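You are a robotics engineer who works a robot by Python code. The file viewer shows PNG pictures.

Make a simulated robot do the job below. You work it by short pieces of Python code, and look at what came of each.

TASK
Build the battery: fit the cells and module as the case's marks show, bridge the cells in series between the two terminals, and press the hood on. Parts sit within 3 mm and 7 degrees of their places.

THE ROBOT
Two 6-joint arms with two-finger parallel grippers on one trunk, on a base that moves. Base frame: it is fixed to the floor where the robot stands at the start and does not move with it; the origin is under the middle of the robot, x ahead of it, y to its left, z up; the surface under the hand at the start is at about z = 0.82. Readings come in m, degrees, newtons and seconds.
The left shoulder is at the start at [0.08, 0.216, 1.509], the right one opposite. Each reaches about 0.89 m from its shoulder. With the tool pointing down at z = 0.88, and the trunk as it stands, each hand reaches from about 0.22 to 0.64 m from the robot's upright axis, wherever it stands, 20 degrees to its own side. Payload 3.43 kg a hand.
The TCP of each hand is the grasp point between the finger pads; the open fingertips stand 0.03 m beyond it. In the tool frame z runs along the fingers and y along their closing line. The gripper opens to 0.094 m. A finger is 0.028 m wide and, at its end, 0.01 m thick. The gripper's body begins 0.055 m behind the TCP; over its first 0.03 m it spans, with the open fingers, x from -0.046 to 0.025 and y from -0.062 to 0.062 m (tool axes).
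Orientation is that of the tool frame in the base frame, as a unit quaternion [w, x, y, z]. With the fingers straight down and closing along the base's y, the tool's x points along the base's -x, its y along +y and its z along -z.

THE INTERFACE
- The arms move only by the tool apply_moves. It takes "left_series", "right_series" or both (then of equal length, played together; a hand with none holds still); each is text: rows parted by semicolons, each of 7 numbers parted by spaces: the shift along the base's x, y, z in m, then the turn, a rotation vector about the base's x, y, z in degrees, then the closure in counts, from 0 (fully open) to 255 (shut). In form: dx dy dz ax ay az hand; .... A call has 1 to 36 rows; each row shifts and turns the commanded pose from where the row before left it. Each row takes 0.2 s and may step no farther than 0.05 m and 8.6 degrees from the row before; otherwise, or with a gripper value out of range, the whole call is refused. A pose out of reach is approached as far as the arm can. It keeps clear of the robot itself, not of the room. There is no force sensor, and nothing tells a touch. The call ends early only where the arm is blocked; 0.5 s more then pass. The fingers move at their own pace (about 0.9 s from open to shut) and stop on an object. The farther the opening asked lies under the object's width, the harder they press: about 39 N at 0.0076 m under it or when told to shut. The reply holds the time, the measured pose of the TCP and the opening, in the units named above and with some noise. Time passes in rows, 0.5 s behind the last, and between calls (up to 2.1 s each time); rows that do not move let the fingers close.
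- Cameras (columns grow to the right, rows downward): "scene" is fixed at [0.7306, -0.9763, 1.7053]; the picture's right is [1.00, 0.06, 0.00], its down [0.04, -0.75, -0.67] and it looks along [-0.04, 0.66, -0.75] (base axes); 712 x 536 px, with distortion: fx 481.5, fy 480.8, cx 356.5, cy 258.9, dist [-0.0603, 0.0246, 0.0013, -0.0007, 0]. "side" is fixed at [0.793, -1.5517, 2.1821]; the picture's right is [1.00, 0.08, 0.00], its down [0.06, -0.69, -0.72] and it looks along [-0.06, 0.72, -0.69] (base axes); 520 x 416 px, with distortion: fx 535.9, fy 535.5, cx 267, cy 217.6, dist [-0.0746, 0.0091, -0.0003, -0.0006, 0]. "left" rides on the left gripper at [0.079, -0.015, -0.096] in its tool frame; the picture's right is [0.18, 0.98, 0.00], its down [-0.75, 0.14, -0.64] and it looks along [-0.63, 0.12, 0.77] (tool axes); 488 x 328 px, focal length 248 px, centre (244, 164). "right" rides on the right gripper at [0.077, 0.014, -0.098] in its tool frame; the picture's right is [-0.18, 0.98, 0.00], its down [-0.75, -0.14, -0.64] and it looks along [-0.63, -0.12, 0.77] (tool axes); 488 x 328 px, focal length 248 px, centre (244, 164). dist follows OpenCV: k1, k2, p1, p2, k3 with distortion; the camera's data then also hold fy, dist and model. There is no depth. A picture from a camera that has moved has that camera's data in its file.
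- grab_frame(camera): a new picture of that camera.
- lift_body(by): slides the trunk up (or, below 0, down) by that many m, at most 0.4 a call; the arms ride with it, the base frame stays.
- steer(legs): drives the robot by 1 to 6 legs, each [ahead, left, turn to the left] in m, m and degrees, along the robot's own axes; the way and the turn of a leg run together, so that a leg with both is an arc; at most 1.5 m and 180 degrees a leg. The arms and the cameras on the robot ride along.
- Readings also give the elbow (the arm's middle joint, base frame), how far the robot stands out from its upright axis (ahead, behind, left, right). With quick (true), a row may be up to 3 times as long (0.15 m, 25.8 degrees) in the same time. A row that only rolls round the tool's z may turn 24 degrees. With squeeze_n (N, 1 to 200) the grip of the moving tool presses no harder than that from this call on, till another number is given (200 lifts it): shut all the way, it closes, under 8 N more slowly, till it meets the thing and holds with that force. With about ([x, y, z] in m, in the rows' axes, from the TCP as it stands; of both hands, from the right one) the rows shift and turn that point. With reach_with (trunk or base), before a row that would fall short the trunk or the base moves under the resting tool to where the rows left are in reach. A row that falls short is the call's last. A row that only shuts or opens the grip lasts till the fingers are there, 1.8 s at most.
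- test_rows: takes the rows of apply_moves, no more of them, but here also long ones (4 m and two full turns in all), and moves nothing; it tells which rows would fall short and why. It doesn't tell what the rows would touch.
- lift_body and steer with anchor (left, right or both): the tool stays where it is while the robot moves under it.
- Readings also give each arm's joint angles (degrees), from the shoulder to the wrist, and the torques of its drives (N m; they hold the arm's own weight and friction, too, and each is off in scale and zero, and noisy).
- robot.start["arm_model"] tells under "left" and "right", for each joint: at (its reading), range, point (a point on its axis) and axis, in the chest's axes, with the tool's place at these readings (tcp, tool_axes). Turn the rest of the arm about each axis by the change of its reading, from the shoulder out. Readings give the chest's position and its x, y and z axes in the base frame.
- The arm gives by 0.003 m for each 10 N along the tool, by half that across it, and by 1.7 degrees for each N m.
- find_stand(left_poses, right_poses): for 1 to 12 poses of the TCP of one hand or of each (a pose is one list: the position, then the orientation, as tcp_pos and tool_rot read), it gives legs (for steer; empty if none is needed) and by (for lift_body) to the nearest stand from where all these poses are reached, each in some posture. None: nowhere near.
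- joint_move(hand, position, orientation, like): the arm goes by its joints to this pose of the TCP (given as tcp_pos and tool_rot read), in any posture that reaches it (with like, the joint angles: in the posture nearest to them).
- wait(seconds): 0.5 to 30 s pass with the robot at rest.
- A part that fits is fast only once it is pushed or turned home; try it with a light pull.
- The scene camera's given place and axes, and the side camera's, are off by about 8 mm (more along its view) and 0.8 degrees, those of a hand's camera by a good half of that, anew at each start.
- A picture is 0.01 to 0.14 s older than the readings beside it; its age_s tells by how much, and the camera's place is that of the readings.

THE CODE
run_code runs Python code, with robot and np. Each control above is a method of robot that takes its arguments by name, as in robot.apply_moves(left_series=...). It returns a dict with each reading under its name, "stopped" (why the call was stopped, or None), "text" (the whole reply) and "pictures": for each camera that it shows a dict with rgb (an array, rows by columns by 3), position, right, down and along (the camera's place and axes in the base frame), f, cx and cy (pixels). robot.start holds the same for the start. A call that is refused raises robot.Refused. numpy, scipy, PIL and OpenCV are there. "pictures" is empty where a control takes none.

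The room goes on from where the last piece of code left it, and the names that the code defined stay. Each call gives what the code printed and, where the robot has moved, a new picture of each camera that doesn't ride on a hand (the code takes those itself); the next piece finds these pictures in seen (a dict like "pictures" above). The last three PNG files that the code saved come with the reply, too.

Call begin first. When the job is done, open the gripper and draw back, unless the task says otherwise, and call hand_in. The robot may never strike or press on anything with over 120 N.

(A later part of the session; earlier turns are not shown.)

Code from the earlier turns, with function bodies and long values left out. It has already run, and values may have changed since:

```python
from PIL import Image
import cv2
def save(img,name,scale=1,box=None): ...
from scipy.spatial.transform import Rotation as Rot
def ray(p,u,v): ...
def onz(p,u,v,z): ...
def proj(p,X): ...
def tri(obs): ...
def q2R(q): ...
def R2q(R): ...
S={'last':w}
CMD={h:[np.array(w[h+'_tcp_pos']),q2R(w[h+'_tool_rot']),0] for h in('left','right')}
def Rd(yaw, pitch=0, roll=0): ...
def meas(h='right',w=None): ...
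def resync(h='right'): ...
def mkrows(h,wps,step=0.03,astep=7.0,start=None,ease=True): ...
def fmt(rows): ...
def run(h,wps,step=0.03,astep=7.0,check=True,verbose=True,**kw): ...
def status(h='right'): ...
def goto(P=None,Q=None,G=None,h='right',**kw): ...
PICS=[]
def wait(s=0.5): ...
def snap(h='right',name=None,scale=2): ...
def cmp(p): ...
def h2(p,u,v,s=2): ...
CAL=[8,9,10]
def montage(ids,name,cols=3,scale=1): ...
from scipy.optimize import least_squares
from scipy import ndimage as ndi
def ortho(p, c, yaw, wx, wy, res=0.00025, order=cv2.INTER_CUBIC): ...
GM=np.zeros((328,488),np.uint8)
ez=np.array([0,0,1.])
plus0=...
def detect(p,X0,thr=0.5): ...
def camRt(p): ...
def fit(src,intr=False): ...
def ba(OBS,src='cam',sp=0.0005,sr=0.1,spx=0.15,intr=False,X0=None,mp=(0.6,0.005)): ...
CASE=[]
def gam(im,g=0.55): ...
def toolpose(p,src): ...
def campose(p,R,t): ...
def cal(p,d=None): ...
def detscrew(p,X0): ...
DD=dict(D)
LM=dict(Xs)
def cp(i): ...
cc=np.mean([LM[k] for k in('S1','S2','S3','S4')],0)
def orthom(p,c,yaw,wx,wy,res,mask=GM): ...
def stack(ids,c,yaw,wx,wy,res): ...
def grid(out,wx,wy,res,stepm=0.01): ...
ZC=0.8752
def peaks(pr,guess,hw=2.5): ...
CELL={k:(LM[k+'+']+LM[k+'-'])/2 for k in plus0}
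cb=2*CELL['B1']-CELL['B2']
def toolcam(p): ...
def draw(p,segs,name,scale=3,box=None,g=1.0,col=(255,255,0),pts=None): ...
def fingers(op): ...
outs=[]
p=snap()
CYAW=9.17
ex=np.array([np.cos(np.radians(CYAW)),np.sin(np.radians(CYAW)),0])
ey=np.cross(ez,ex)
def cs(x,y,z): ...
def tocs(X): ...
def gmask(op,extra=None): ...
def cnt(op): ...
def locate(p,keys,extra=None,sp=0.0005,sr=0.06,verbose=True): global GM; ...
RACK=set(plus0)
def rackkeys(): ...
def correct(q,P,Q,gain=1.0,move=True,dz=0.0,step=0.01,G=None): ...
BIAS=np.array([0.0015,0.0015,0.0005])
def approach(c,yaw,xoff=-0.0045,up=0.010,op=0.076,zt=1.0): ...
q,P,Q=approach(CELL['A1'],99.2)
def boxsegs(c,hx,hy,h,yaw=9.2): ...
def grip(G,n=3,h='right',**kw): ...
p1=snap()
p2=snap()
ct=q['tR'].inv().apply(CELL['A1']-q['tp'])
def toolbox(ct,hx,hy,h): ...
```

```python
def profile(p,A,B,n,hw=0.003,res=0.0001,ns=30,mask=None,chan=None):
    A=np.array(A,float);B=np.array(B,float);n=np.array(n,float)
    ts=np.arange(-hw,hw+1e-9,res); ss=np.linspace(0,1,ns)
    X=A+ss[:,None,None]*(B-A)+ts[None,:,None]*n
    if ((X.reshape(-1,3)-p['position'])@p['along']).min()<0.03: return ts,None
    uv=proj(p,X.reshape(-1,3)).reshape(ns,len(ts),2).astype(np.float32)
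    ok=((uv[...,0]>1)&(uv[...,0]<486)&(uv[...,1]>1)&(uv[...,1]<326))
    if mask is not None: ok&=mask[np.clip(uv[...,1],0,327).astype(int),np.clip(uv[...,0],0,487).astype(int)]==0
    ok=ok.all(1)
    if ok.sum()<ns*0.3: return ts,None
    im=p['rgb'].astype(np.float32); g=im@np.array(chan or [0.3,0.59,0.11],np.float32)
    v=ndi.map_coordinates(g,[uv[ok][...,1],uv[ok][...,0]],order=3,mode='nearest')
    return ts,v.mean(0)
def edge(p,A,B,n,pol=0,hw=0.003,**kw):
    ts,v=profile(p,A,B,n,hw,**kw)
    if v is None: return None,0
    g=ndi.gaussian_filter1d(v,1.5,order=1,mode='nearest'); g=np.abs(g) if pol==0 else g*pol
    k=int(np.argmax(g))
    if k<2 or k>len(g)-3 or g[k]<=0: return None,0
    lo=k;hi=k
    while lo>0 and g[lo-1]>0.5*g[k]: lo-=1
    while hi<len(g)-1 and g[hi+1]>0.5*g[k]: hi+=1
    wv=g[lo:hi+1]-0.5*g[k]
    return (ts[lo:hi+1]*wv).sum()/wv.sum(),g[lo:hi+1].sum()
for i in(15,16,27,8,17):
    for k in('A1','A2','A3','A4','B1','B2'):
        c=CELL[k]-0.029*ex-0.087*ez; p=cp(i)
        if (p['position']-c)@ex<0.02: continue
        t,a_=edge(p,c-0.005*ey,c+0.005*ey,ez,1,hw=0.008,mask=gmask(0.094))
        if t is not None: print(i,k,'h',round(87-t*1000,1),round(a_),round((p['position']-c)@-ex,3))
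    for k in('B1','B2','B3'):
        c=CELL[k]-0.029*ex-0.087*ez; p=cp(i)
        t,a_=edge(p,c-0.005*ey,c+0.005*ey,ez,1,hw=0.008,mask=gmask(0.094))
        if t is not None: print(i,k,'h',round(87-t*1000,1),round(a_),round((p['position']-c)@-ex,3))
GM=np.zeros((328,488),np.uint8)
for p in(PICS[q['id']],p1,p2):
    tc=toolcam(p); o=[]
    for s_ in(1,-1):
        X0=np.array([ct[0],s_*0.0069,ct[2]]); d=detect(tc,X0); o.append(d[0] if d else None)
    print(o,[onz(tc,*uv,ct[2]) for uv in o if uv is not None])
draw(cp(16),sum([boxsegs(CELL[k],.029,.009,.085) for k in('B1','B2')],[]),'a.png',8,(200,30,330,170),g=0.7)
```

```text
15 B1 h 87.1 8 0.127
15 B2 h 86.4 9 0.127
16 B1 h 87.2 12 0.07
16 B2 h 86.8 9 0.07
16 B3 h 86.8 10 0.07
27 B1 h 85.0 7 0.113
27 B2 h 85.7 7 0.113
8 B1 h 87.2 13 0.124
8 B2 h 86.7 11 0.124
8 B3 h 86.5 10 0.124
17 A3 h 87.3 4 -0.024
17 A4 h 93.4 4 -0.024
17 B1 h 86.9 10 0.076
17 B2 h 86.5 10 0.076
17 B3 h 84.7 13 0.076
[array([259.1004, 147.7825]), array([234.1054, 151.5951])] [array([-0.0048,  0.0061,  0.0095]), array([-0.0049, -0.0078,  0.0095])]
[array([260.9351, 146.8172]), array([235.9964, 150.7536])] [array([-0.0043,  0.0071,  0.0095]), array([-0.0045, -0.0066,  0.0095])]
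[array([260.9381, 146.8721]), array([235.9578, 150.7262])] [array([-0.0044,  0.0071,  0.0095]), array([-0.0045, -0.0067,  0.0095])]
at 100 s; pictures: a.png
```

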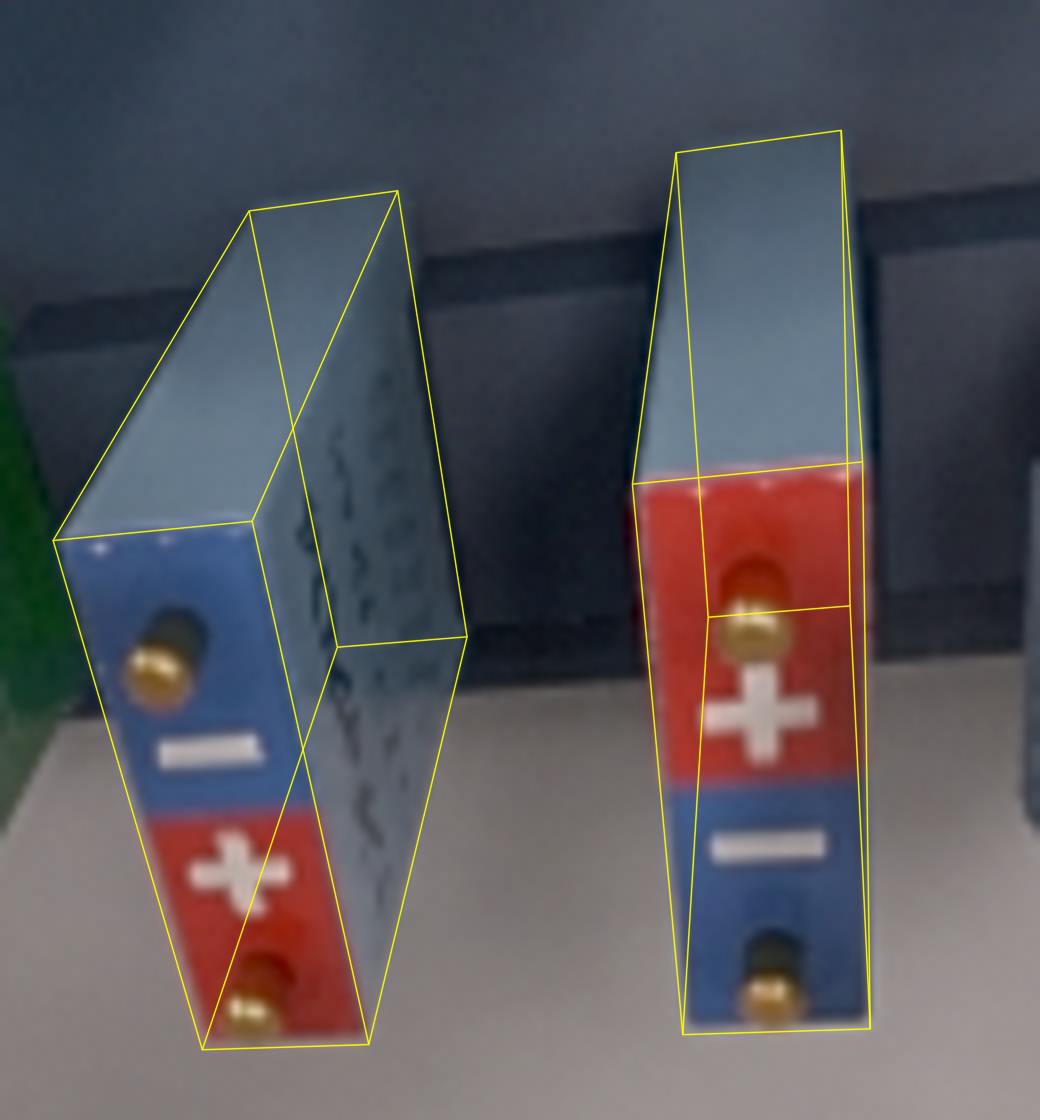

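```python
def inhand(p,ct,hx=0.009,H=0.087,marks=True,chan=None):
    global GM
    tc=toolcam(p); top=np.array([ct[0],0.0002,ct[2]])
    if marks:
        GM=np.zeros((328,488),np.uint8)
        o=[detect(tc,top+[0,s_*0.0069,0]) for s_ in(1,-1)]
        if all(x is not None for x in o):
            Xm=[onz(tc,*x[0],ct[2]) for x in o]; top=(Xm[0]+Xm[1])/2
            print('  marks',(top*1000).round(2),'gap',(np.linalg.norm(Xm[0]-Xm[1])*1000).round(2),'areas(+y,-y)',round(o[0][1]),round(o[1][1]))
    zb=ct[2]+H; xf=top[0]+hx; E=[]
    for y0,y1 in((-0.025,-0.002),(0.002,0.025)):
        E.append(edge(tc,[xf,y0,zb],[xf,y1,zb],[1,0,0],0,chan=chan))
    Sd=[edge(tc,[xf,s_*0.029,zb-0.03],[xf,s_*0.029,zb-0.003],[0,1,0],0,hw=0.0025,chan=chan) for s_ in(-1,1)]
    print('  bottom edge',[(None if e[0] is None else round(e[0]*1000,2),round(e[1])) for e in E],'sides',[(None if e[0] is None else round(e[0]*1000,2),round(e[1])) for e in Sd])
    dx=np.mean([e[0] for e in E if e[0] is not None])
    return top,np.array([top[0]+dx,top[1],zb])
top,bot=inhand(p2,ct); print(top,bot)
SLOT={k+1:cs(0,-0.06937+0.022*k,ZC) for k in range(8)}; SLOT[0]=cs(0,-0.0884,ZC)
DIV=-0.08037+0.022*np.arange(8)
# plate edges, from the refined survey pictures
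res=[]
for i in CASE:
    p=cp(i); o=[]
    for s_ in(-1,1):
        t,a_=edge(p,cs(s_*0.0595,-0.09,0.8245),cs(s_*0.0595,0.09,0.8245),ex*s_,1,hw=0.004,mask=gmask(0.094),ns=60)
        o.append(None if t is None else (round(59.5+t*1000,2),round(a_)))
    for s_ in(-1,1):
        t,a_=edge(p,cs(s_*0.030,-0.07,ZC),cs(s_*0.030,0.07,ZC),ex*s_,1,hw=0.0025,mask=gmask(0.094),ns=120)
        o.append(None if t is None else (round(30+t*1000,2),round(a_)))
    dd=[edge(p,cs(-0.022,y+0.001,ZC),cs(0.022,y+0.001,ZC),ey,-1,hw=0.0022,mask=gmask(0.094)) for y in DIV]
    print(i,(tocs(p['position'])*1000).round(),o,[None if t is None else round(t*1000,2) for t,_ in dd])
```

```text
marks [-4.43  0.24  9.47] gap 13.79 areas(+y,-y) 43 26
  bottom edge [(np.float64(-0.55), 68), (np.float64(-0.71), 57)] sides [(np.float64(1.0), 38), (np.float64(-1.53), 22)]
[-0.0044  0.0002  0.0095] [-0.0051  0.0002  0.0965]
21 [  10.   73. 1099.] [None, None, None, None] [None, None, None, None, None, None, None, None]
22 [   8.  -69. 1071.] [(np.float64(59.41), 41), (np.float64(60.34), 36), (np.float64(30.32), 34), (np.float64(30.98), 19)] [None, None, np.float64(0.43), np.float64(0.46), np.float64(0.44), np.float64(0.37), np.float64(0.29), np.float64(0.24)]
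23 [  -4. -138. 1060.] [(np.float64(59.33), 43), (np.float64(60.51), 39), (np.float64(30.21), 23), (np.float64(31.04), 18)] [np.float64(0.08), np.float64(0.12), np.float64(0.11), np.float64(-0.01), np.float64(0.1), np.float64(0.18), np.float64(0.22), np.float64(0.32)]
24 [ -48.  -59. 1070.] [(np.float64(59.24), 33), (np.float64(60.36), 35), (np.float64(30.1), 25), (np.float64(29.99), 21)] [np.float64(-0.31), np.float64(-0.4), np.float64(0.12), np.float64(0.35), np.float64(0.04), np.float64(0.02), np.float64(-0.18), None]
25 [ -58.   26. 1079.] [(np.float64(59.56), 35), (np.float64(60.35), 36), (np.float64(30.33), 28), (np.float64(29.46), 16)] [None, None, np.float64(-0.32), np.float64(-0.28), np.float64(-0.41), np.float64(0.33), np.float64(0.45), None]
26 [-136.   32. 1040.] [(np.float64(61.23), 38), (np.float64(59.47), 0), (np.float64(30.41), 22), (np.float64(32.03), 36)] [None, np.float64(-0.14), np.float64(-0.23), np.float64(-0.21), np.float64(-0.26), np.float64(1.11), np.float64(0.64), np.float64(0.39)]
27 [ -72.  127. 1102.] [(np.float64(59.89), 34), (np.float64(60.19), 38), (np.float64(30.23), 35), (np.float64(29.33), 19)] [np.float64(0.03), np.float64(0.0), np.float64(-0.09), np.float64(-0.13), None, None, np.float64(-0.11), np.float64(-0.11)]
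28 [ -38.   83. 1081.] [(np.float64(59.35), 39), (np.float64(60.27), 37), (np.float64(30.24), 30), (np.float64(29.77), 19)] [np.float64(0.56), np.float64(0.5), np.float64(0.38), np.float64(0.29), np.float64(0.17), np.float64(0.11), np.float64(-0.03), np.float64(-0.16)]
29 [  19.  147. 1070.] [(np.float64(59.63), 37), (np.float64(60.41), 28), (np.float64(30.51), 29), (np.float64(29.1), 20)] [None, np.float64(-0.18), np.float64(-0.27), np.float64(-0.31), np.float64(-0.26), np.float64(-0.27), np.float64(-0.18), np.float64(-0.26)]
30 [  15.   47. 1070.] [(np.float64(59.43), 38), (np.float64(60.42), 28), (np.float64(30.35), 36), (np.float64(31.11), 16)] [np.float64(0.04), np.float64(-0.02), np.float64(0.0), np.float64(-0.05), np.float64(-0.07), np.float64(-0.14), np.float64(-0.24), None]
31 [  82.   49. 1070.] [(np.float64(61.24), 81), (np.float64(60.86), 24), (np.float64(31.27), 71), (np.float64(30.71), 42)] [np.float64(-0.58), np.float64(-0.63), np.float64(-0.61), np.float64(-0.67), np.float64(-0.69), np.float64(-0.72), np.float64(-0.72), np.float64(-0.59)]
32 [  24.  218. 1111.] [(np.float64(59.35), 44), (np.float64(60.49), 32), (np.float64(30.22), 29), (np.float64(29.78), 28)] [None, None, None, None, None, np.float64(0.37), np.float64(0.51), np.float64(0.35)]
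at 100 s; pictures: none, as the robot has not moved
```

```python
for k in SLOT: SLOT[k]=SLOT[k]+0.00025*ex
def loccase(p,extra,divs=range(8),verbose=True):
    M=gmask(p['opening'],extra); q=cal(p); d=np.zeros(6)
    for it in range(2):
        ox=[]
        for s_,x0 in((-1,-0.0594),(1,0.0604)):
            t,a_=edge(q,cs(x0,-0.125,0.8245),cs(x0,0.125,0.8245),ex*s_,1,hw=0.004,mask=M,ns=100) if False else edge2(q,cs(x0,-0.125,0.8245),cs(x0,0.125,0.8245),ex*s_,1,0.004,M)
            if t is not None and a_>12: ox.append(t*s_)
        tw,a_=edge2(q,cs(-0.03025,-0.09,ZC),cs(-0.03025,0.09,ZC),-ex,1,0.0025,M)
        oy=[]
        for k in divs:
            t,a_=edge(q,cs(-0.022,DIV[k]+0.00125,ZC),cs(0.022,DIV[k]+0.00125,ZC),ey,-1,hw=0.0025,mask=M)
            if t is not None and a_>5: oy.append(t)
        t,a_=edge(q,cs(-0.022,-0.0956,ZC),cs(0.022,-0.0956,ZC),ey,-1,hw=0.0025,mask=M)
        te=t if (t is not None and a_>5) else None
        if it==0 and verbose: print('  plate',np.round(np.array(ox)*1000,2),'wall',None if tw is None else round(-tw*1000,2),'div',np.round(np.array(oy)*1000,2),'end',None if te is None else round(te*1000,2))
        if te is not None: oy.append(te)
        d[:3]-=(np.mean(ox) if ox else 0)*ex+(np.median(oy) if oy else 0)*ey; q=cal(p,d)
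    DD[p['id']]=d
    return q
def edge2(p,A,B,n,pol,hw,M,nseg=12):
    o=[]
    for k in range(nseg):
        t,a_=edge(p,A+(B-A)*k/nseg,A+(B-A)*(k+1)/nseg,n,pol,hw=hw,mask=M,ns=20)
        if t is not None and a_>8: o.append((t,a_))
    if not o: return None,0
    o=np.array(o); return np.median(o[:,0]),np.median(o[:,1])
def cellbox(top,hx=0.009,H=0.088): return [((top[0]-hx-0.0015,top[0]+hx+0.002),(-.0305,.0305),(top[2]-0.008,top[2]+H+0.002))]
def hover(k,top,bot,hx=0.009,H=0.088,gap=0.006,yaw=99.17,first=True,tol=0.0003):
    Q=Rd(yaw); P=SLOT[k]+gap*ez-Q.apply(bot)
    if first: run('right',[([P[0]-BIAS[0],P[1]-BIAS[1],1.04],Q,None),(P-BIAS,Q,None)],verbose=False)
    for it in range(5):
        q=loccase(snap(),cellbox(top,hx,H))
        b=q['tp']+q['tR'].apply(bot); e=SLOT[k]+gap*ez-b; er=(Q*q['tR'].inv()).as_rotvec(degrees=True)
        print('  bottom err mm',np.round([e@ex*1000,e@ey*1000,e[2]*1000],2),'deg',er.round(2))
        if (np.hypot(e@ex,e@ey)<tol*(1+0.25*it) and np.abs(er).max()<0.5) or it==4: break
        g=0.5 if np.abs(er).max()>0.35 else 0
        dR=Rot.from_rotvec(er*g,degrees=True); lever=q['tR'].apply(bot)
        goto(CMD['right'][0]+e*[0.8,0.8,0.5]-(dR.apply(lever)-lever),dR*CMD['right'][1],verbose=False)
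    return q
def casesegs(): return [[cs(-.03,y+s_*.001,ZC),cs(.03,y+s_*.001,ZC)] for y in DIV for s_ in(1,)]+[[cs(-.03,-.0954,ZC),cs(-.03,.0947,ZC),cs(.0305,.0947,ZC),cs(.0305,-.0954,ZC),cs(-.03,-.0954,ZC)]]
q=hover(8,top,bot)
draw(q,casesegs(),'a.png',6,(160,0,340,170),g=0.6)
```

```text
plate [-0.29 -0.31] wall -0.37 div [-0.3  -0.33] end None
  bottom err mm [-0.93  0.4  -0.25] deg [0.11 0.3  0.07]
  plate [-0.32 -0.25] wall -0.33 div [-0.27 -0.43] end None
  bottom err mm [-1.06  0.48 -0.2 ] deg [0.1  0.28 0.08]
  plate [-0.29 -0.22] wall -0.3 div [-0.37 -0.49] end None
  bottom err mm [ 0.45 -0.64  0.6 ] deg [0.18 0.28 0.12]
  plate [-0.04  0.01] wall -0.08 div [-0.42 -0.47] end None
  bottom err mm [0.46 0.44 0.67] deg [0.08 0.24 0.13]
  plate [-0.15 -0.01] wall -0.18 div [0.26 0.18] end None
  bottom err mm [ 0.26 -0.42 -0.4 ] deg [0.1  0.22 0.14]
at 104 s; pictures: scene, side, a.png
```

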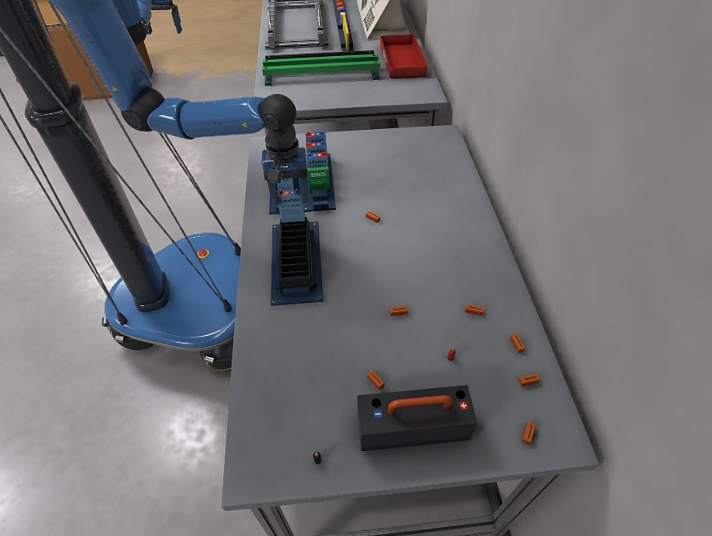

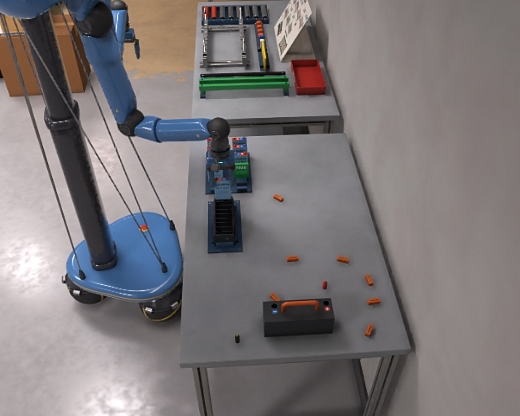

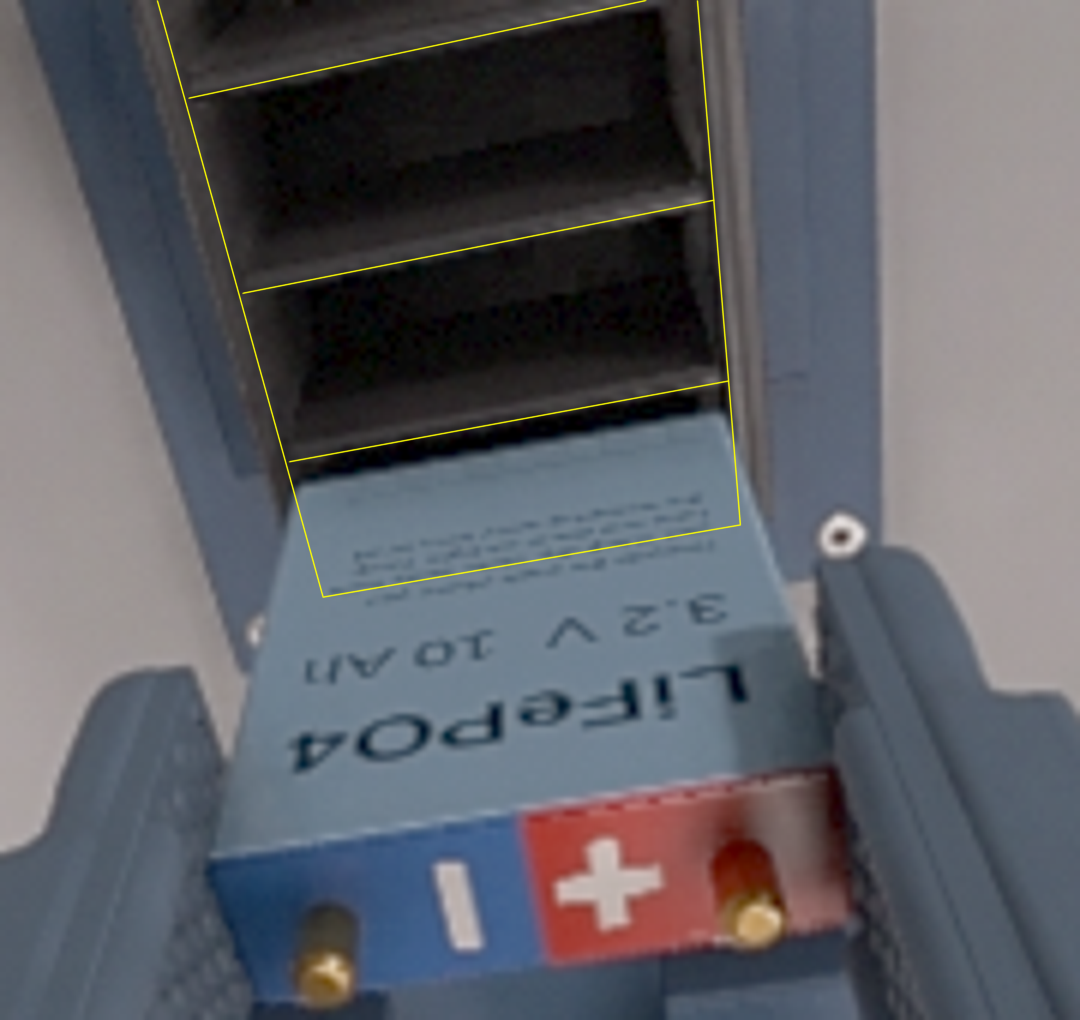

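```python
def markpos(p,ct):
    global GM
    GM=np.zeros((328,488),np.uint8); tc=toolcam(p)
    o=[detect(tc,np.array([ct[0],0.0002+s_*0.0069,ct[2]])) for s_ in(1,-1)]
    return np.mean([x[0] for x in o],0) if all(x is not None for x in o) else np.array([np.nan,np.nan])
def stepdown(dz,bot,ref=None,top=None,step=0.004):
    goto(CMD['right'][0]-dz*ez,verbose=False,step=step,check=False)
    p=snap(); q=cal(p); b=q['tp']+q['tR'].apply(bot); lag=q['tp']-CMD['right'][0]
    mk=markpos(p,top)-ref if ref is not None else ''
    print('  bottom',(tocs(b)*1000).round(1),'lag',np.round([lag@ex*1000,lag@ey*1000,lag[2]*1000],1),'rot',(q['tR']*CMD['right'][1].inv()).as_rotvec(degrees=True).round(2),'tq',S['last']['right_joint torques'][1:6:2],'slip',np.round(mk,2) if ref is not None else '')
    return q,b,lag
ref=markpos(PICS[q['id']],top)
for dz in(0.005,0.005,0.008,0.012,0.012,0.006):
    q,b,lag=stepdown(dz,bot,ref,top)
    if lag[2]>0.003: break
save(gam(q['rgb'],0.7),'a.png',2)
```

```text
bottom [  1.4  85.5 876.7] lag [3.4 1.8 0.6] rot [-0.09 -0.21 -0.13] tq [10.95, 7.07, 0.24] slip [ 0. -0.]
  bottom [  0.8  84.2 871.2] lag [2.8 0.5 0.1] rot [-0.12 -0.25 -0.07] tq [11.35, 6.91, 0.2] slip [0. 0.]
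  bottom [  0.3  84.1 863.3] lag [2.3 0.3 0.2] rot [-0.07 -0.21 -0.09] tq [11.22, 7.21, 0.01] slip [0. 0.]
  bottom [  0.2  84.1 852.4] lag [2.1 0.3 1.3] rot [-0.05 -0.23 -0.07] tq [10.71, 7.67, 0.16] slip [0.01 0.  ]
  bottom [  2.2  85.  839.6] lag [4.1 1.3 0.5] rot [-0.1  -0.24 -0.14] tq [11.54, 7.67, 0.21] slip [0.   0.02]
  bottom [  0.8  83.9 833.4] lag [2.7 0.3 0.3] rot [-0.12 -0.23 -0.08] tq [10.2, 7.34, 0.1] slip [0.   0.03]
at 109 s; pictures: scene, side, a.png
```

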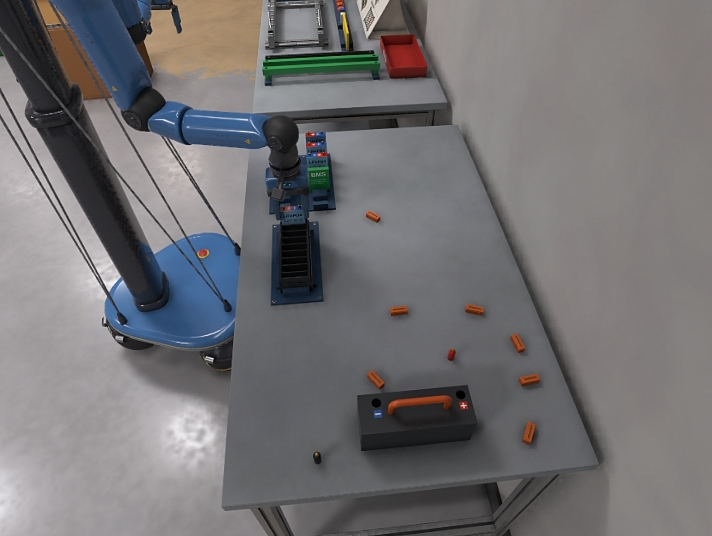

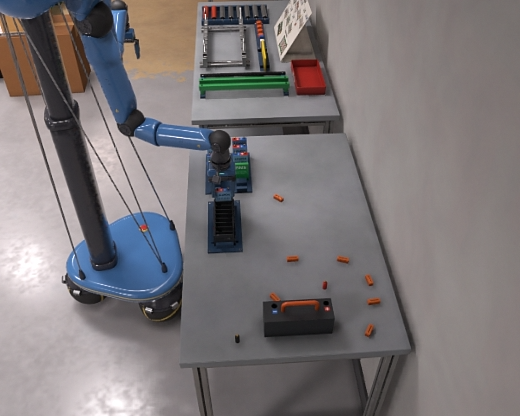

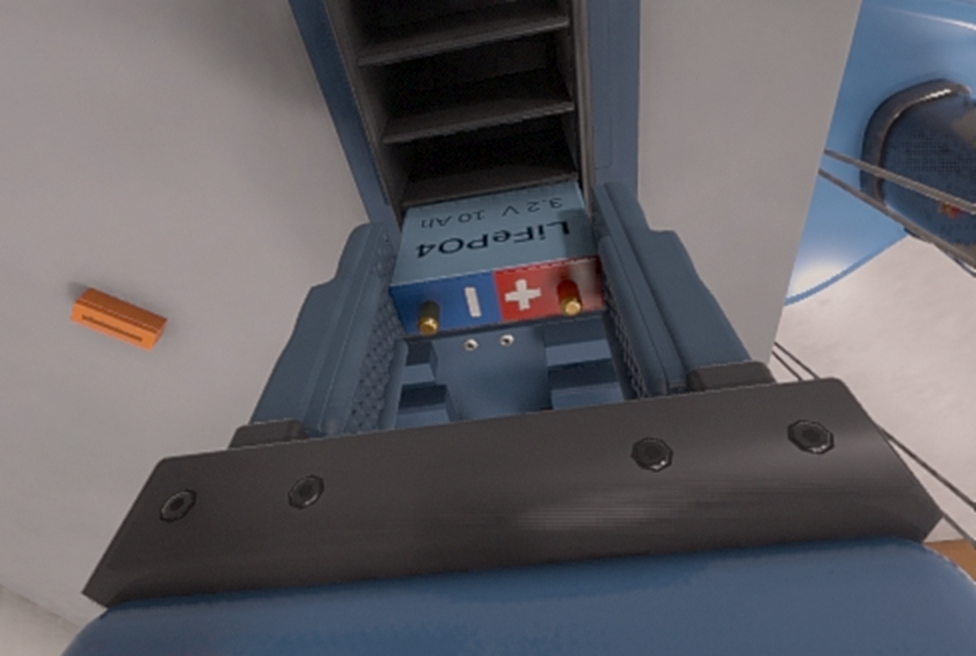

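```python
for dz in(0.002,)*6:
    q,b,lag=stepdown(dz,bot,ref,top)
    if lag[2]>0.0035: break
```

```text
bottom [  0.9  84.1 831. ] lag [ 2.8  0.4 -0.1] rot [-0.1  -0.23 -0.12] tq [11.71, 6.75, 0.05] slip [0.   0.02]
  bottom [  0.9  84.1 830.9] lag [2.8 0.4 1.9] rot [-0.14 -0.33 -0.12] tq [8.97, 6.03, 0.06] slip [-0.    0.02]
  bottom [  0.4  83.8 831. ] lag [2.6 0.3 3.9] rot [-0.25 -0.09 -0.18] tq [7.26, 4.08, 0.19] slip [-0.01  0.01]
at 110 s; pictures: scene, side
```

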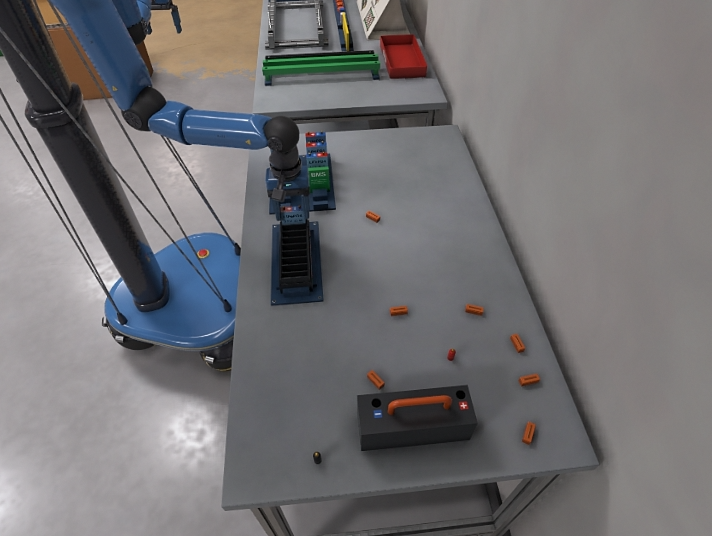

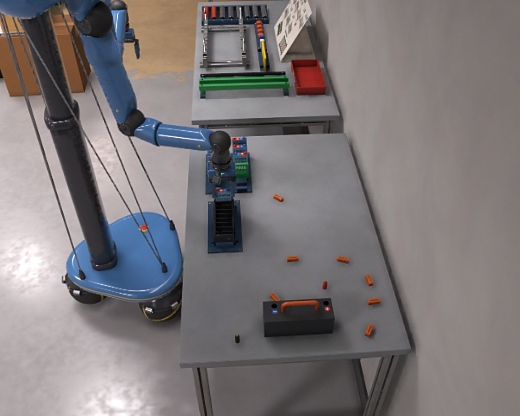

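```python
for dz in(0.002,0.002):
    q,b,lag=stepdown(dz,bot,ref,top)
for dz in(-0.004,-0.004,-0.002,-0.002):
    q,b,lag=stepdown(dz,bot,ref,top)
```

```text
bottom [  0.4  84.4 830.9] lag [2.6 1.1 5.8] rot [-0.38 -0.16 -0.05] tq [5.66, 2.44, 0.05] slip [-0.01  0.02]
  bottom [  0.3  84.4 830.9] lag [2.6 1.  7.8] rot [-0.35 -0.05 -0.09] tq [4.61, 1.83, 0.18] slip [-0.01  0.02]
  bottom [  0.3  84.8 831.3] lag [2.4 1.3 4.2] rot [-0.21 -0.15 -0.09] tq [7.04, 3.86, 0.08] slip [-0.01  0.04]
  bottom [ -0.9  84.1 831.1] lag [1.3 0.3 0. ] rot [-0.04 -0.06 -0.09] tq [10.13, 6.4, 0.03] slip [-0.01  0.02]
  bottom [ -0.1  84.  833.3] lag [2.  0.2 0.2] rot [-0.05 -0.11 -0.19] tq [11.86, 7.54, 0.11] slip [0.01 0.04]
  bottom [  0.5  84.  836.3] lag [2.4 0.2 1.2] rot [-0.04 -0.24 -0.08] tq [11.09, 7.21, 0.06] slip [-0.    0.02]
at 113 s; pictures: scene, side
```

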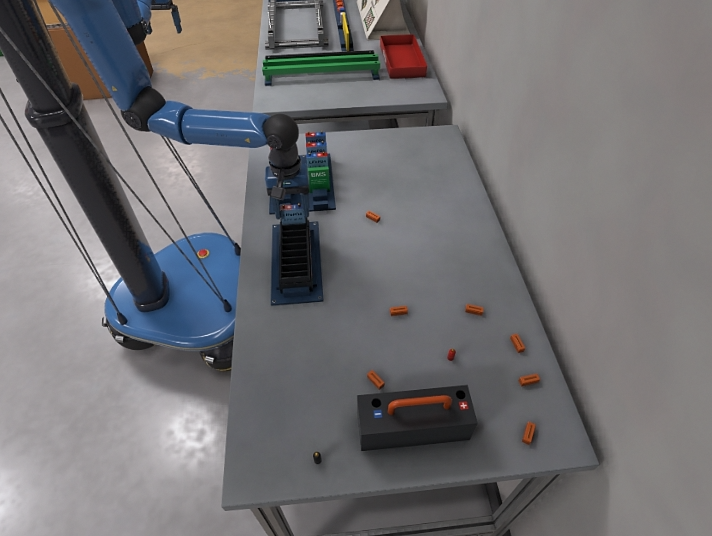

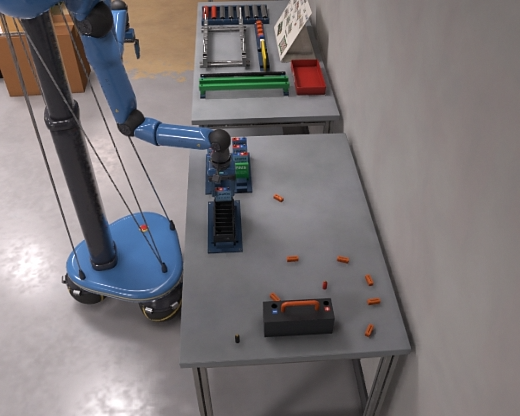

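```python
def onx(p,u,v,x):
    o,d=ray(p,u,v); o2=tocs(o); return tocs(o+d*(x-o2[0])/(d@ex))
for uv in((800,507),(970,484),(700,523)): print(onx(cp(26),60+(uv[0]+.5)/4-.5,30+(uv[1]+.5)/4-.5,0.0305))
for y in(-0.003,0.019,0.041,0.063):
    print(edge(cp(26),cs(0.0305,y-0.004,0.83),cs(0.0305,y+0.004,0.83),ez,-1,hw=0.01))
for dz in(0.004,0.003):
    q,b,lag=stepdown(dz,bot,ref,top)
grip(cnt(0.072),3)
goto(CMD['right'][0]+0.05*ez,step=0.015)
p=snap(); q=loccase(p,[]); 
draw(q,casesegs()+boxsegs(SLOT[8]+(0.918-ZC)*ez,.029,.009,.04),'a.png',5,(140,0,360,200),g=0.6)
```

```text
[0.0305 0.0202 0.8275]
[0.0305 0.0657 0.8284]
[ 0.0305 -0.0075  0.8281]
(np.float64(-0.002211985835435436), np.float32(8.407759))
(np.float64(-0.002210636173888674), np.float32(11.033254))
(np.float64(-0.0022147101068418435), np.float32(11.041097))
(np.float64(-0.0022304787579502487), np.float32(11.910044))
  bottom [ -0.5  84.5 832.1] lag [1.6 0.6 1. ] rot [-0.04 -0.13 -0.18] tq [10.99, 7.08, 0.11] slip [0.   0.03]
  bottom [  0.6  84.2 831.6] lag [2.9 0.4 3.5] rot [-0.08 -0.06 -0.18] tq [8.48, 5.08, 0.4] slip [-0.01  0.03]
  grip 60 open 0.0716 None
t 116.8 p [ 0.5239 -0.13    0.9753] err mm [2.5 1.3 0.7] rerr [-0.07 -0.09 -0.25] open 0.0716 q [30.9, 4.0, 0.0, 98.2, -0.2, -102.0, -110.0] chest 1.5079
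  plate [0.65 0.75] wall 0.7 div [ 0.36  0.16 -1.03] end None
at 117 s; pictures: scene, side, a.png
```

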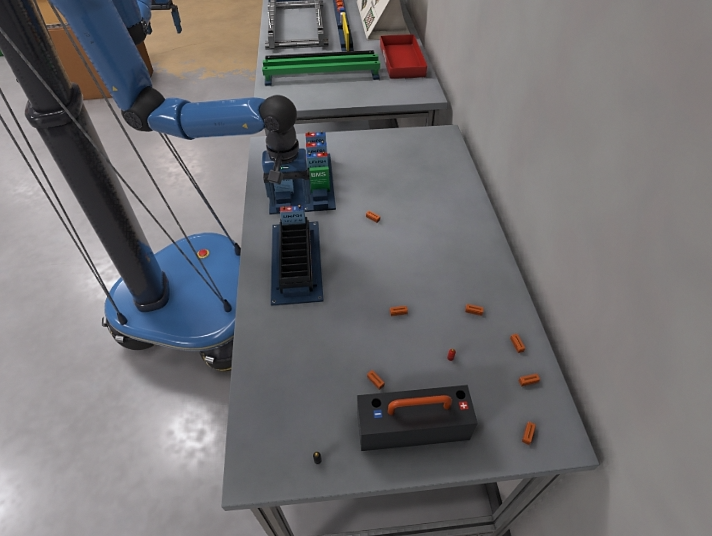

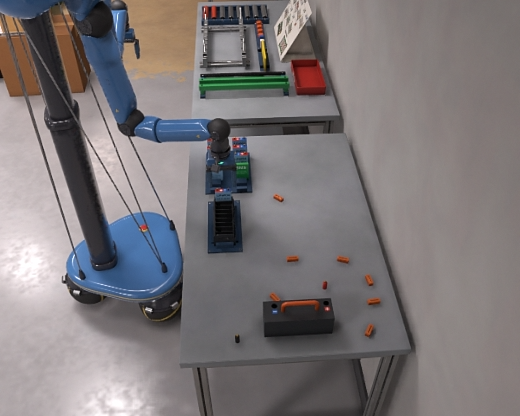

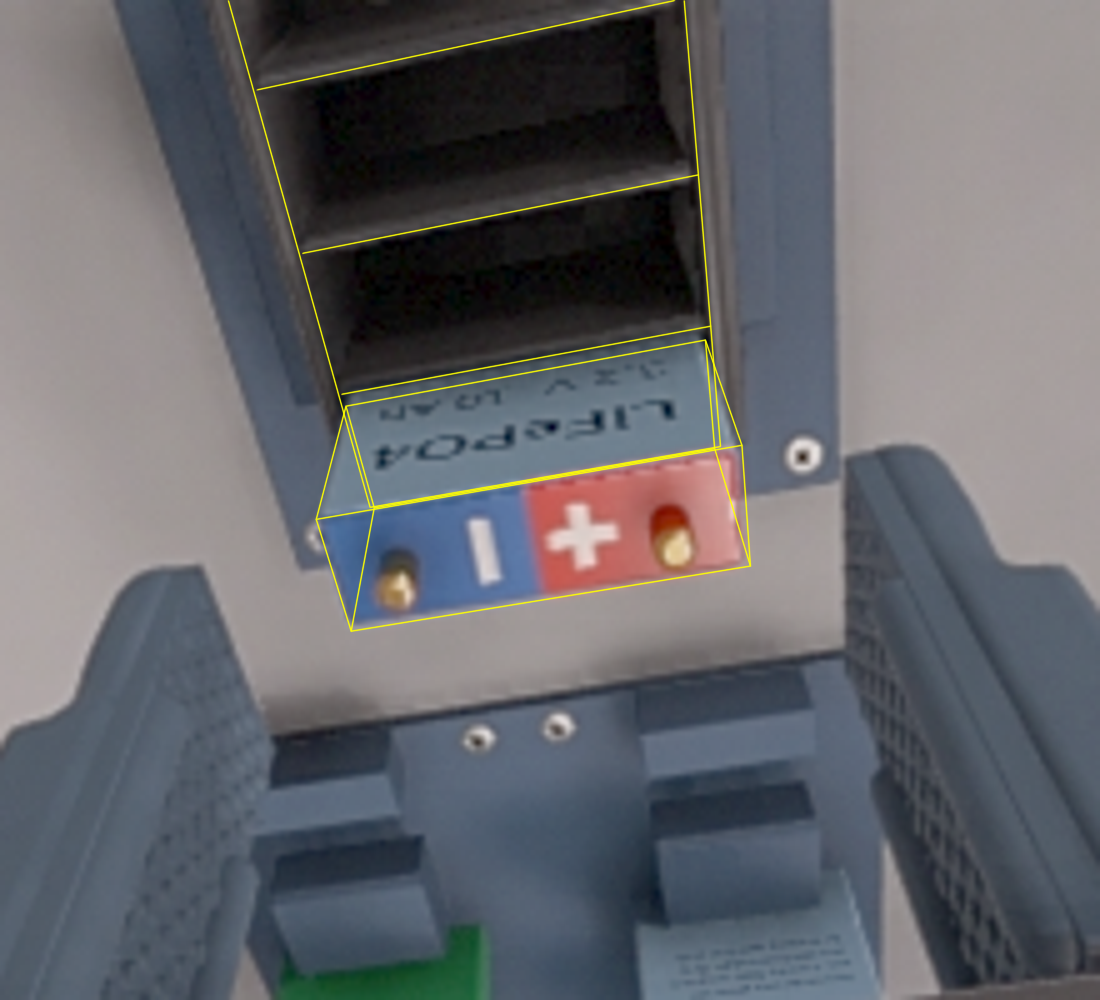

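```python
def loccase(p,extra,divs=None,verbose=True):
    divs=DIVS[0] if divs is None else divs
    M=gmask(p['opening'],extra); q=cal(p); d=np.zeros(6)
    for it in range(2):
        ox=[]
        for s_,x0 in((-1,-0.0594),(1,0.0604)):
            t,a_=edge2(q,cs(x0,-0.125,0.8245),cs(x0,0.125,0.8245),ex*s_,1,0.004,M)
            if t is not None and a_>12: ox.append(t*s_)
        tw,a_=edge2(q,cs(-0.03025,-0.09,ZC),cs(-0.03025,0.09,ZC),-ex,1,0.0025,M)
        oy=[]
        for k in divs:
            t,a_=edge(q,cs(-0.022,DIV[k]+0.00125,ZC),cs(0.022,DIV[k]+0.00125,ZC),ey,-1,hw=0.0025,mask=M)
            if t is not None and a_>5: oy.append(t)
        t,a_=edge(q,cs(-0.022,ENDW[0],ZC),cs(0.022,ENDW[0],ZC),ey,-1,hw=0.0025,mask=M)
        te=t if (t is not None and a_>5) else None
        if it==0 and verbose: print('  plate',np.round(np.array(ox)*1000,2),'wall',None if tw is None else round(-tw*1000,2),'div',np.round(np.array(oy)*1000,2),'end',None if te is None else round(te*1000,2))
        if te is not None and len(oy)<2: oy.append(te)
        d[:3]-=(np.mean(ox) if ox else 0)*ex+(np.median(oy) if oy else 0)*ey; q=cal(p,d)
    DD[p['id']]=d
    return q
DIVS=[range(8)]; ENDW=[-0.0956]
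def approach(c,yaw,xoff=-0.0045,up=0.010,op=0.076,zt=0.985):
    Q=Rd(yaw); P=np.array(c)+up*ez-Q.apply([xoff,0,0])
    cur=CMD['right'][0]; wps=[]
    if cur[2]<zt-0.015: wps.append(([cur[0],cur[1],zt],None,None))
    if abs(np.linalg.norm((Q*CMD['right'][1].inv()).as_rotvec(degrees=True)))>120:
        wps.append(([(cur[0]+P[0])/2,(cur[1]+P[1])/2,zt],Rd(9),None))
    wps+=[([P[0]-BIAS[0],P[1]-BIAS[1],zt],Q,cnt(op)),(P-BIAS+0.045*ez,Q,None)]
    run('right',wps,verbose=False,step=0.035)
    q=locate(snap(),rackkeys()); e=P+0.045*ez-q['tp']; assert np.abs(e).max()<0.005,e
    goto(CMD['right'][0]+e*0.8-0.045*ez,step=0.015,verbose=False)
    q=locate(snap(),rackkeys()); e,er=correct(q,P,Q,move=False)
    if np.abs(e[:2]).max()>0.001 or abs(e[2])>0.0015:
        goto(CMD['right'][0]+e*0.8,verbose=False); q=locate(snap(),rackkeys()); correct(q,P,Q,move=False)
    return q,P,Q
def pickcell(name,yaw=99.2):
    q,P,Q=approach(CELL[name],yaw)
    ct=q['tR'].inv().apply(CELL[name]-q['tp']); print('  ct',(ct*1000).round(2))
    grip(cnt(0.063),1); grip(255,3,squeeze_n=35); RACK.discard(name)
    assert 0.055<S['last']['right_opening']<0.060
    c0=CMD['right'][0]
    run('right',[(c0+0.03*ez,None,None)],step=0.01,verbose=False); goto([c0[0],c0[1],1.038],verbose=False)
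    return ct
def insert(k,top,bot,zf=0.831,marks=True):
    ref=markpos(PICS[-1],top) if marks else None
    for dz in(0.008,0.010,0.026):
        q,b,lag=stepdown(dz,bot,ref,top,step=0.004 if dz<0.02 else 0.006)
        if lag[2]>0.003: raise RuntimeError('jam')
    q,b,lag=stepdown(CMD['right'][0][2]+bot[2]*-1-(zf-0.004),bot,ref,top,step=0.003)
    if b[2]>zf+0.002: raise RuntimeError('not down')
    goto(CMD['right'][0]+0.0025*ez,verbose=False)
    grip(cnt(0.072),3); goto(CMD['right'][0]+0.052*ez,step=0.015,verbose=False)
def docell(name,k,yaw=99.2):
    print('==',name,k); ct=pickcell(name,yaw)
    Q=Rd(99.17); P=SLOT[k]+0.007*ez-Q.apply([ct[0],0,ct[2]+0.087])
    if yaw<0: goto([0.53,0.0,1.038],Rd(9),verbose=False)
    goto([P[0]-BIAS[0],P[1]-BIAS[1],1.038],Q,verbose=False)
    top,bot=inhand(snap(),ct); assert abs(bot[0]-top[0])<0.0018,(top,bot)
    DIVS[0]=range(k)
    goto(SLOT[k]+0.007*ez-Q.apply(bot)-BIAS,step=0.015,verbose=False)
    q=hover(k,top,bot,gap=0.007,first=False,tol=0.0004)
    insert(k,top,bot)
    q=loccase(snap(),[],range(k-1),verbose=False)
    return draw(q,boxsegs(SLOT[k]+(0.918-ZC)*ez,.029,.009,.04),None,3,(140,0,360,220),g=0.7)
BIAS=np.array([0.002,0.0014,0.0005])
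save(docell('A2',7),'a.png',1.5)
```

```text
== A2 7
  loc ['A2+', 'A2-', 'A3+', 'A3-'] d [0.38 0.02 0.14] px 0.11
  loc ['A2+', 'A2-'] d [1.01 0.5  0.22] px 0.1
  err mm (case axes) [ 0.11 -0.97 -1.17] deg [ 0.12 -0.01  0.19]
  ct [-3.56 -0.1  11.16]
  grip 84 open 0.0634 None
  grip 255 open 0.0574 None
  marks [-4.35  0.07 11.16] gap 13.92 areas(+y,-y) 26 45
  bottom edge [(np.float64(-0.08), 47), (np.float64(-0.04), 47)] sides [(np.float64(0.9), 12), (np.float64(0.0), 44)]
  plate [0.13 0.04] wall 0.15 div [-0.53 -0.62] end None
  bottom err mm [-0.02  0.46  0.01] deg [ 0.28 -0.04  0.08]
  plate [0.15 0.09] wall 0.19 div [-0.2  -0.69] end None
  bottom err mm [-0.32  0.76  0.31] deg [ 0.28 -0.05  0.08]
  plate [-0.15 -0.25] wall -0.13 div [-0.86 -0.92] end None
  bottom err mm [-0.33 -1.03  0.31] deg [0.23 0.01 0.06]
  plate [0.7  0.93] wall 0.77 div [0.52 0.38] end None
  bottom err mm [ 0.37  0.17 -1.31] deg [0.22 0.04 0.11]
  bottom [ -0.6  62.  874.9] lag [2.  0.8 1. ] rot [-0.31  0.04 -0.11] tq [11.65, 7.19, 0.15] slip [ 0.01 -0.02]
  bottom [ -0.2  60.9 864.3] lag [ 2.4 -0.5  0.3] rot [-0.23  0.03 -0.12] tq [11.38, 7.61, 0.14] slip [-0.   -0.03]
  bottom [ -0.4  62.2 839.4] lag [2.2 0.9 1.4] rot [-0.25  0.04 -0.08] tq [11.97, 6.81, 0.18] slip [-0.01 -0.03]
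  bottom [  0.6  60.9 829.6] lag [ 3.2 -0.4  2.7] rot [-0.27  0.05 -0.07] tq [10.21, 5.31, 0.48] slip [ 0.01 -0.04]
  grip 60 open 0.0724 None
at 138 s; pictures: scene, side, a.png
```

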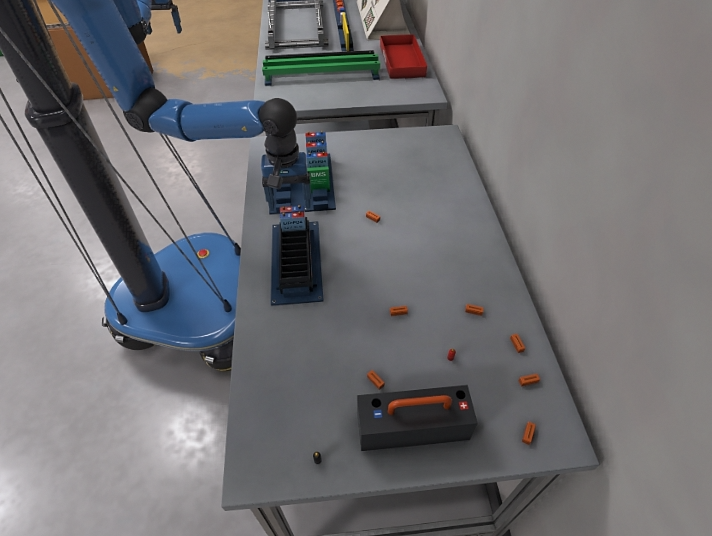

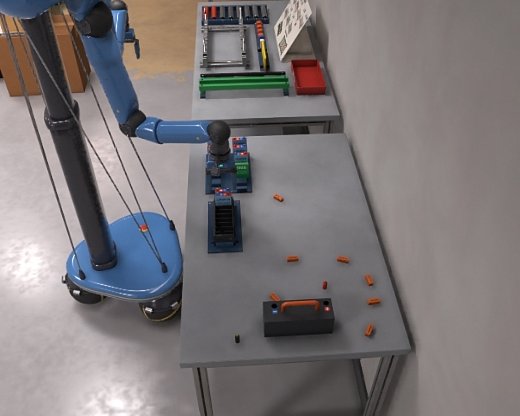

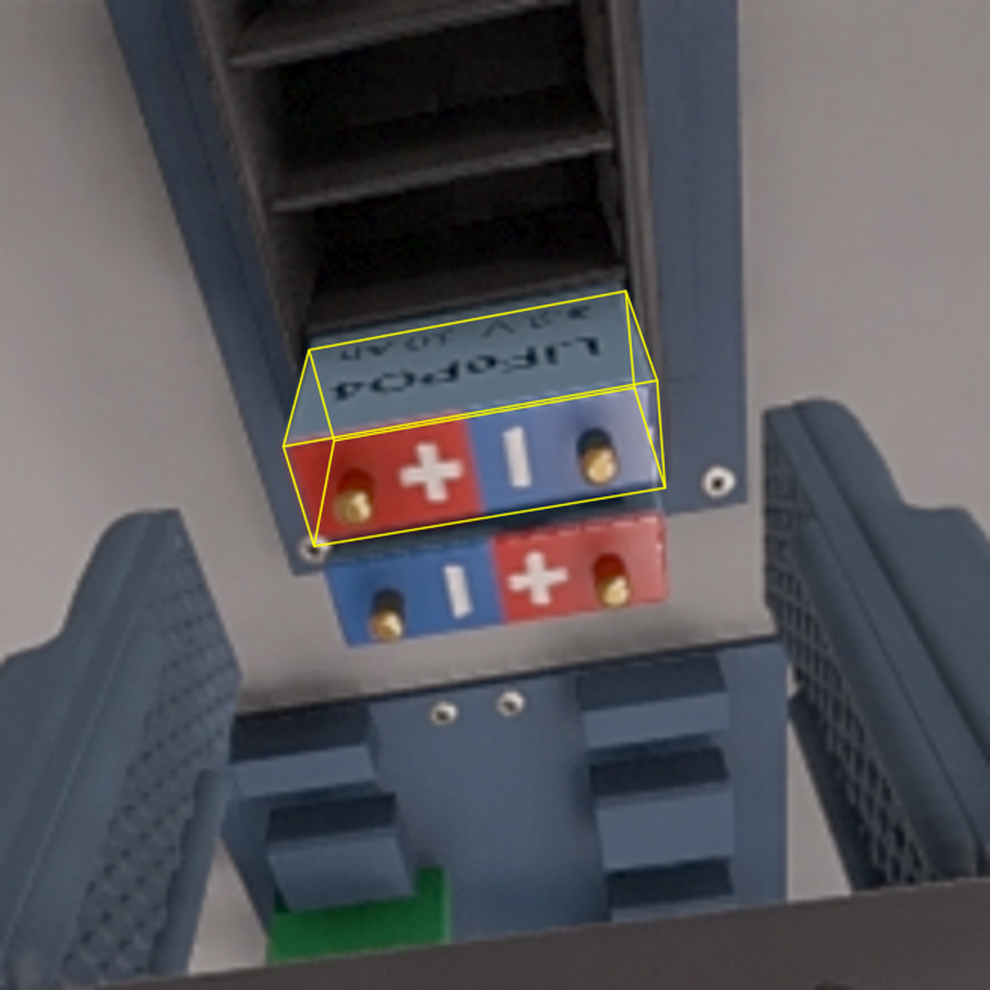

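```python
def insert(k,top,bot,zf=0.831,marks=True,hx=0.009):
    ref=markpos(PICS[-1],top) if marks else None
    for dz in(0.008,0.010,0.028):
        q,b,lag=stepdown(dz,bot,ref,top,step=0.004 if dz<0.02 else 0.006)
        if lag[2]>0.003: raise RuntimeError('jam')
    for it in range(3):
        q=loccase(PICS[-1] if it==0 else snap(),cellbox(top,hx,0.047),verbose=False)
        mid=q['tp']+q['tR'].apply((top+bot)/2); e=SLOT[k]-mid; e[2]=0
        print('  centre err',np.round([e@ex*1000,e@ey*1000],2))
        if np.abs([e@ex,e@ey]).max()<0.00045 or it==2: break
        goto(CMD['right'][0]+np.clip(e,-0.001,0.001)*0.7,verbose=False)
    q,b,lag=stepdown(CMD['right'][0][2]+bot[2]*-1-(zf-0.004),bot,ref,top,step=0.003)
    if b[2]>zf+0.002: raise RuntimeError('not down')
    goto(CMD['right'][0]+0.002*ez,verbose=False)
    grip(cnt(0.072),3); goto(CMD['right'][0]+0.052*ez,step=0.015,verbose=False)
o=[docell('A4',6),docell('A3',5)]
montage(o,'a.png',2)
```

```text
== A4 6
  loc ['B1+', 'B1-', 'A5+', 'A5-', 'B2+', 'B2-', 'A4+', 'A4-', 'A3+', 'A3-'] d [ 0.79 -0.47 -0.01] px 0.18
  loc ['B1-', 'B2-', 'A4+', 'A4-', 'A3+', 'A3-'] d [ 0.47 -0.07 -0.3 ] px 0.22
  err mm (case axes) [-1.42  0.88 -0.25] deg [ 0.23 -0.08  0.21]
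  loc ['B1-', 'B2+', 'B2-', 'A4+', 'A4-', 'A3+', 'A3-'] d [ 0.59  0.27 -0.53] px 0.18
  err mm (case axes) [ 0.42  0.5  -0.05] deg [0.22 0.02 0.21]
  ct [-5.05 -0.41 10.03]
  grip 84 open 0.0635 None
  grip 255 open 0.0576 None
  marks [-4.99  0.16 10.03] gap 13.88 areas(+y,-y) 44 26
  bottom edge [(np.float64(-0.32), 39), (np.float64(-0.27), 30)] sides [(np.float64(0.93), 19), (np.float64(-0.22), 48)]
  plate [0.53 0.07] wall 0.32 div [-2.11 -2.27] end None
  bottom err mm [-1.55 -1.25  1.18] deg [ 0.28 -0.03  0.12]
  plate [0.1  0.07] wall 0.06 div [-0.77 -0.8 ] end None
  bottom err mm [-0.46  0.72 -0.66] deg [ 0.22 -0.04  0.07]
  plate [0.14 0.14] wall 0.13 div [-0.83 -0.88] end None
  bottom err mm [-0.2   0.39 -0.6 ] deg [ 0.23 -0.05  0.07]
  bottom [ -0.7  40.3 874.6] lag [3.  1.5 0.6] rot [-0.23  0.05 -0.14] tq [11.4, 7.58, 0.28] slip [-0.01 -0.  ]
  bottom [  0.   39.7 864.8] lag [3.4 0.8 0.9] rot [-0.14 -0.14 -0.14] tq [11.0, 6.81, 0.04] slip [-0.02 -0.  ]
  bottom [ -0.6  39.7 836.8] lag [2.8 0.9 0.9] rot [-0.14 -0.13 -0.16] tq [10.95, 6.13, -0.3] slip [-0.02  0.02]
  centre err [ 0.78 -0.11]
  centre err [ 0.66 -0.12]
  centre err [-0.13  0.18]
  bottom [  0.7  39.5 830.3] lag [3.4 0.8 3.3] rot [-0.2   0.09 -0.11] tq [10.91, 6.05, 0.44] slip [-0.02 -0.01]
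  grip 60 open 0.0714 None
== A3 5
  loc ['B1+', 'A3+', 'A3-'] d [ 0.52  0.7  -0.73] px 0.08
  loc ['B1+', 'B1-', 'A3+', 'A3-'] d [-0.34 -0.05  0.32] px 0.11
  err mm (case axes) [0.73 0.15 0.71] deg [ 0.29 -0.13  0.19]
  ct [-4.7  -0.74  9.27]
  grip 84 open 0.0632 None
  grip 255 open 0.0577 None
  marks [-4.76  0.13  9.27] gap 13.92 areas(+y,-y) 26 45
  bottom edge [(np.float64(-0.33), 39), (np.float64(-0.29), 31)] sides [(np.float64(1.12), 11), (np.float64(-0.26), 47)]
  plate [-0.06  0.  ] wall -0.56 div [-1.52 -1.81] end None
  bottom err mm [-1.76 -0.45 -0.12] deg [0.24 0.25 0.14]
  plate [0.36 0.02] wall -0.27 div [-1.17 -1.42] end None
  bottom err mm [-0.82 -0.67  0.75] deg [0.18 0.31 0.13]
  plate [0.27 0.39] wall -0.12 div [-1.23 -1.4 ] end None
  bottom err mm [-0.09 -0.31 -1.03] deg [0.24 0.27 0.05]
  bottom [ -1.1  17.2 874.2] lag [2.6 1.  0.2] rot [-0.23 -0.24 -0.26] tq [11.88, 6.83, 0.23] slip [0. 0.]
  bottom [ -0.6  16.7 864.2] lag [3.  0.5 0.2] rot [-0.2  -0.24 -0.21] tq [12.98, 6.8, 0.25] slip [0.02 0.01]
  bottom [ -0.8  17.9 836.4] lag [2.9 1.7 0.4] rot [-0.23 -0.24 -0.2 ] tq [12.35, 7.16, 0.17] slip [ 0.01 -0.03]
  centre err [ 0.65 -0.09]
  centre err [ 0.6  -0.24]
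  centre err [0.33 0.02]
  bottom [  0.2  18.  830.2] lag [3.4 2.  3.2] rot [-0.25 -0.02 -0.13] tq [10.22, 5.06, 0.33] slip [0.02 0.  ]
  grip 60 open 0.0716 None
at 182 s; pictures: scene, side, a.png
```

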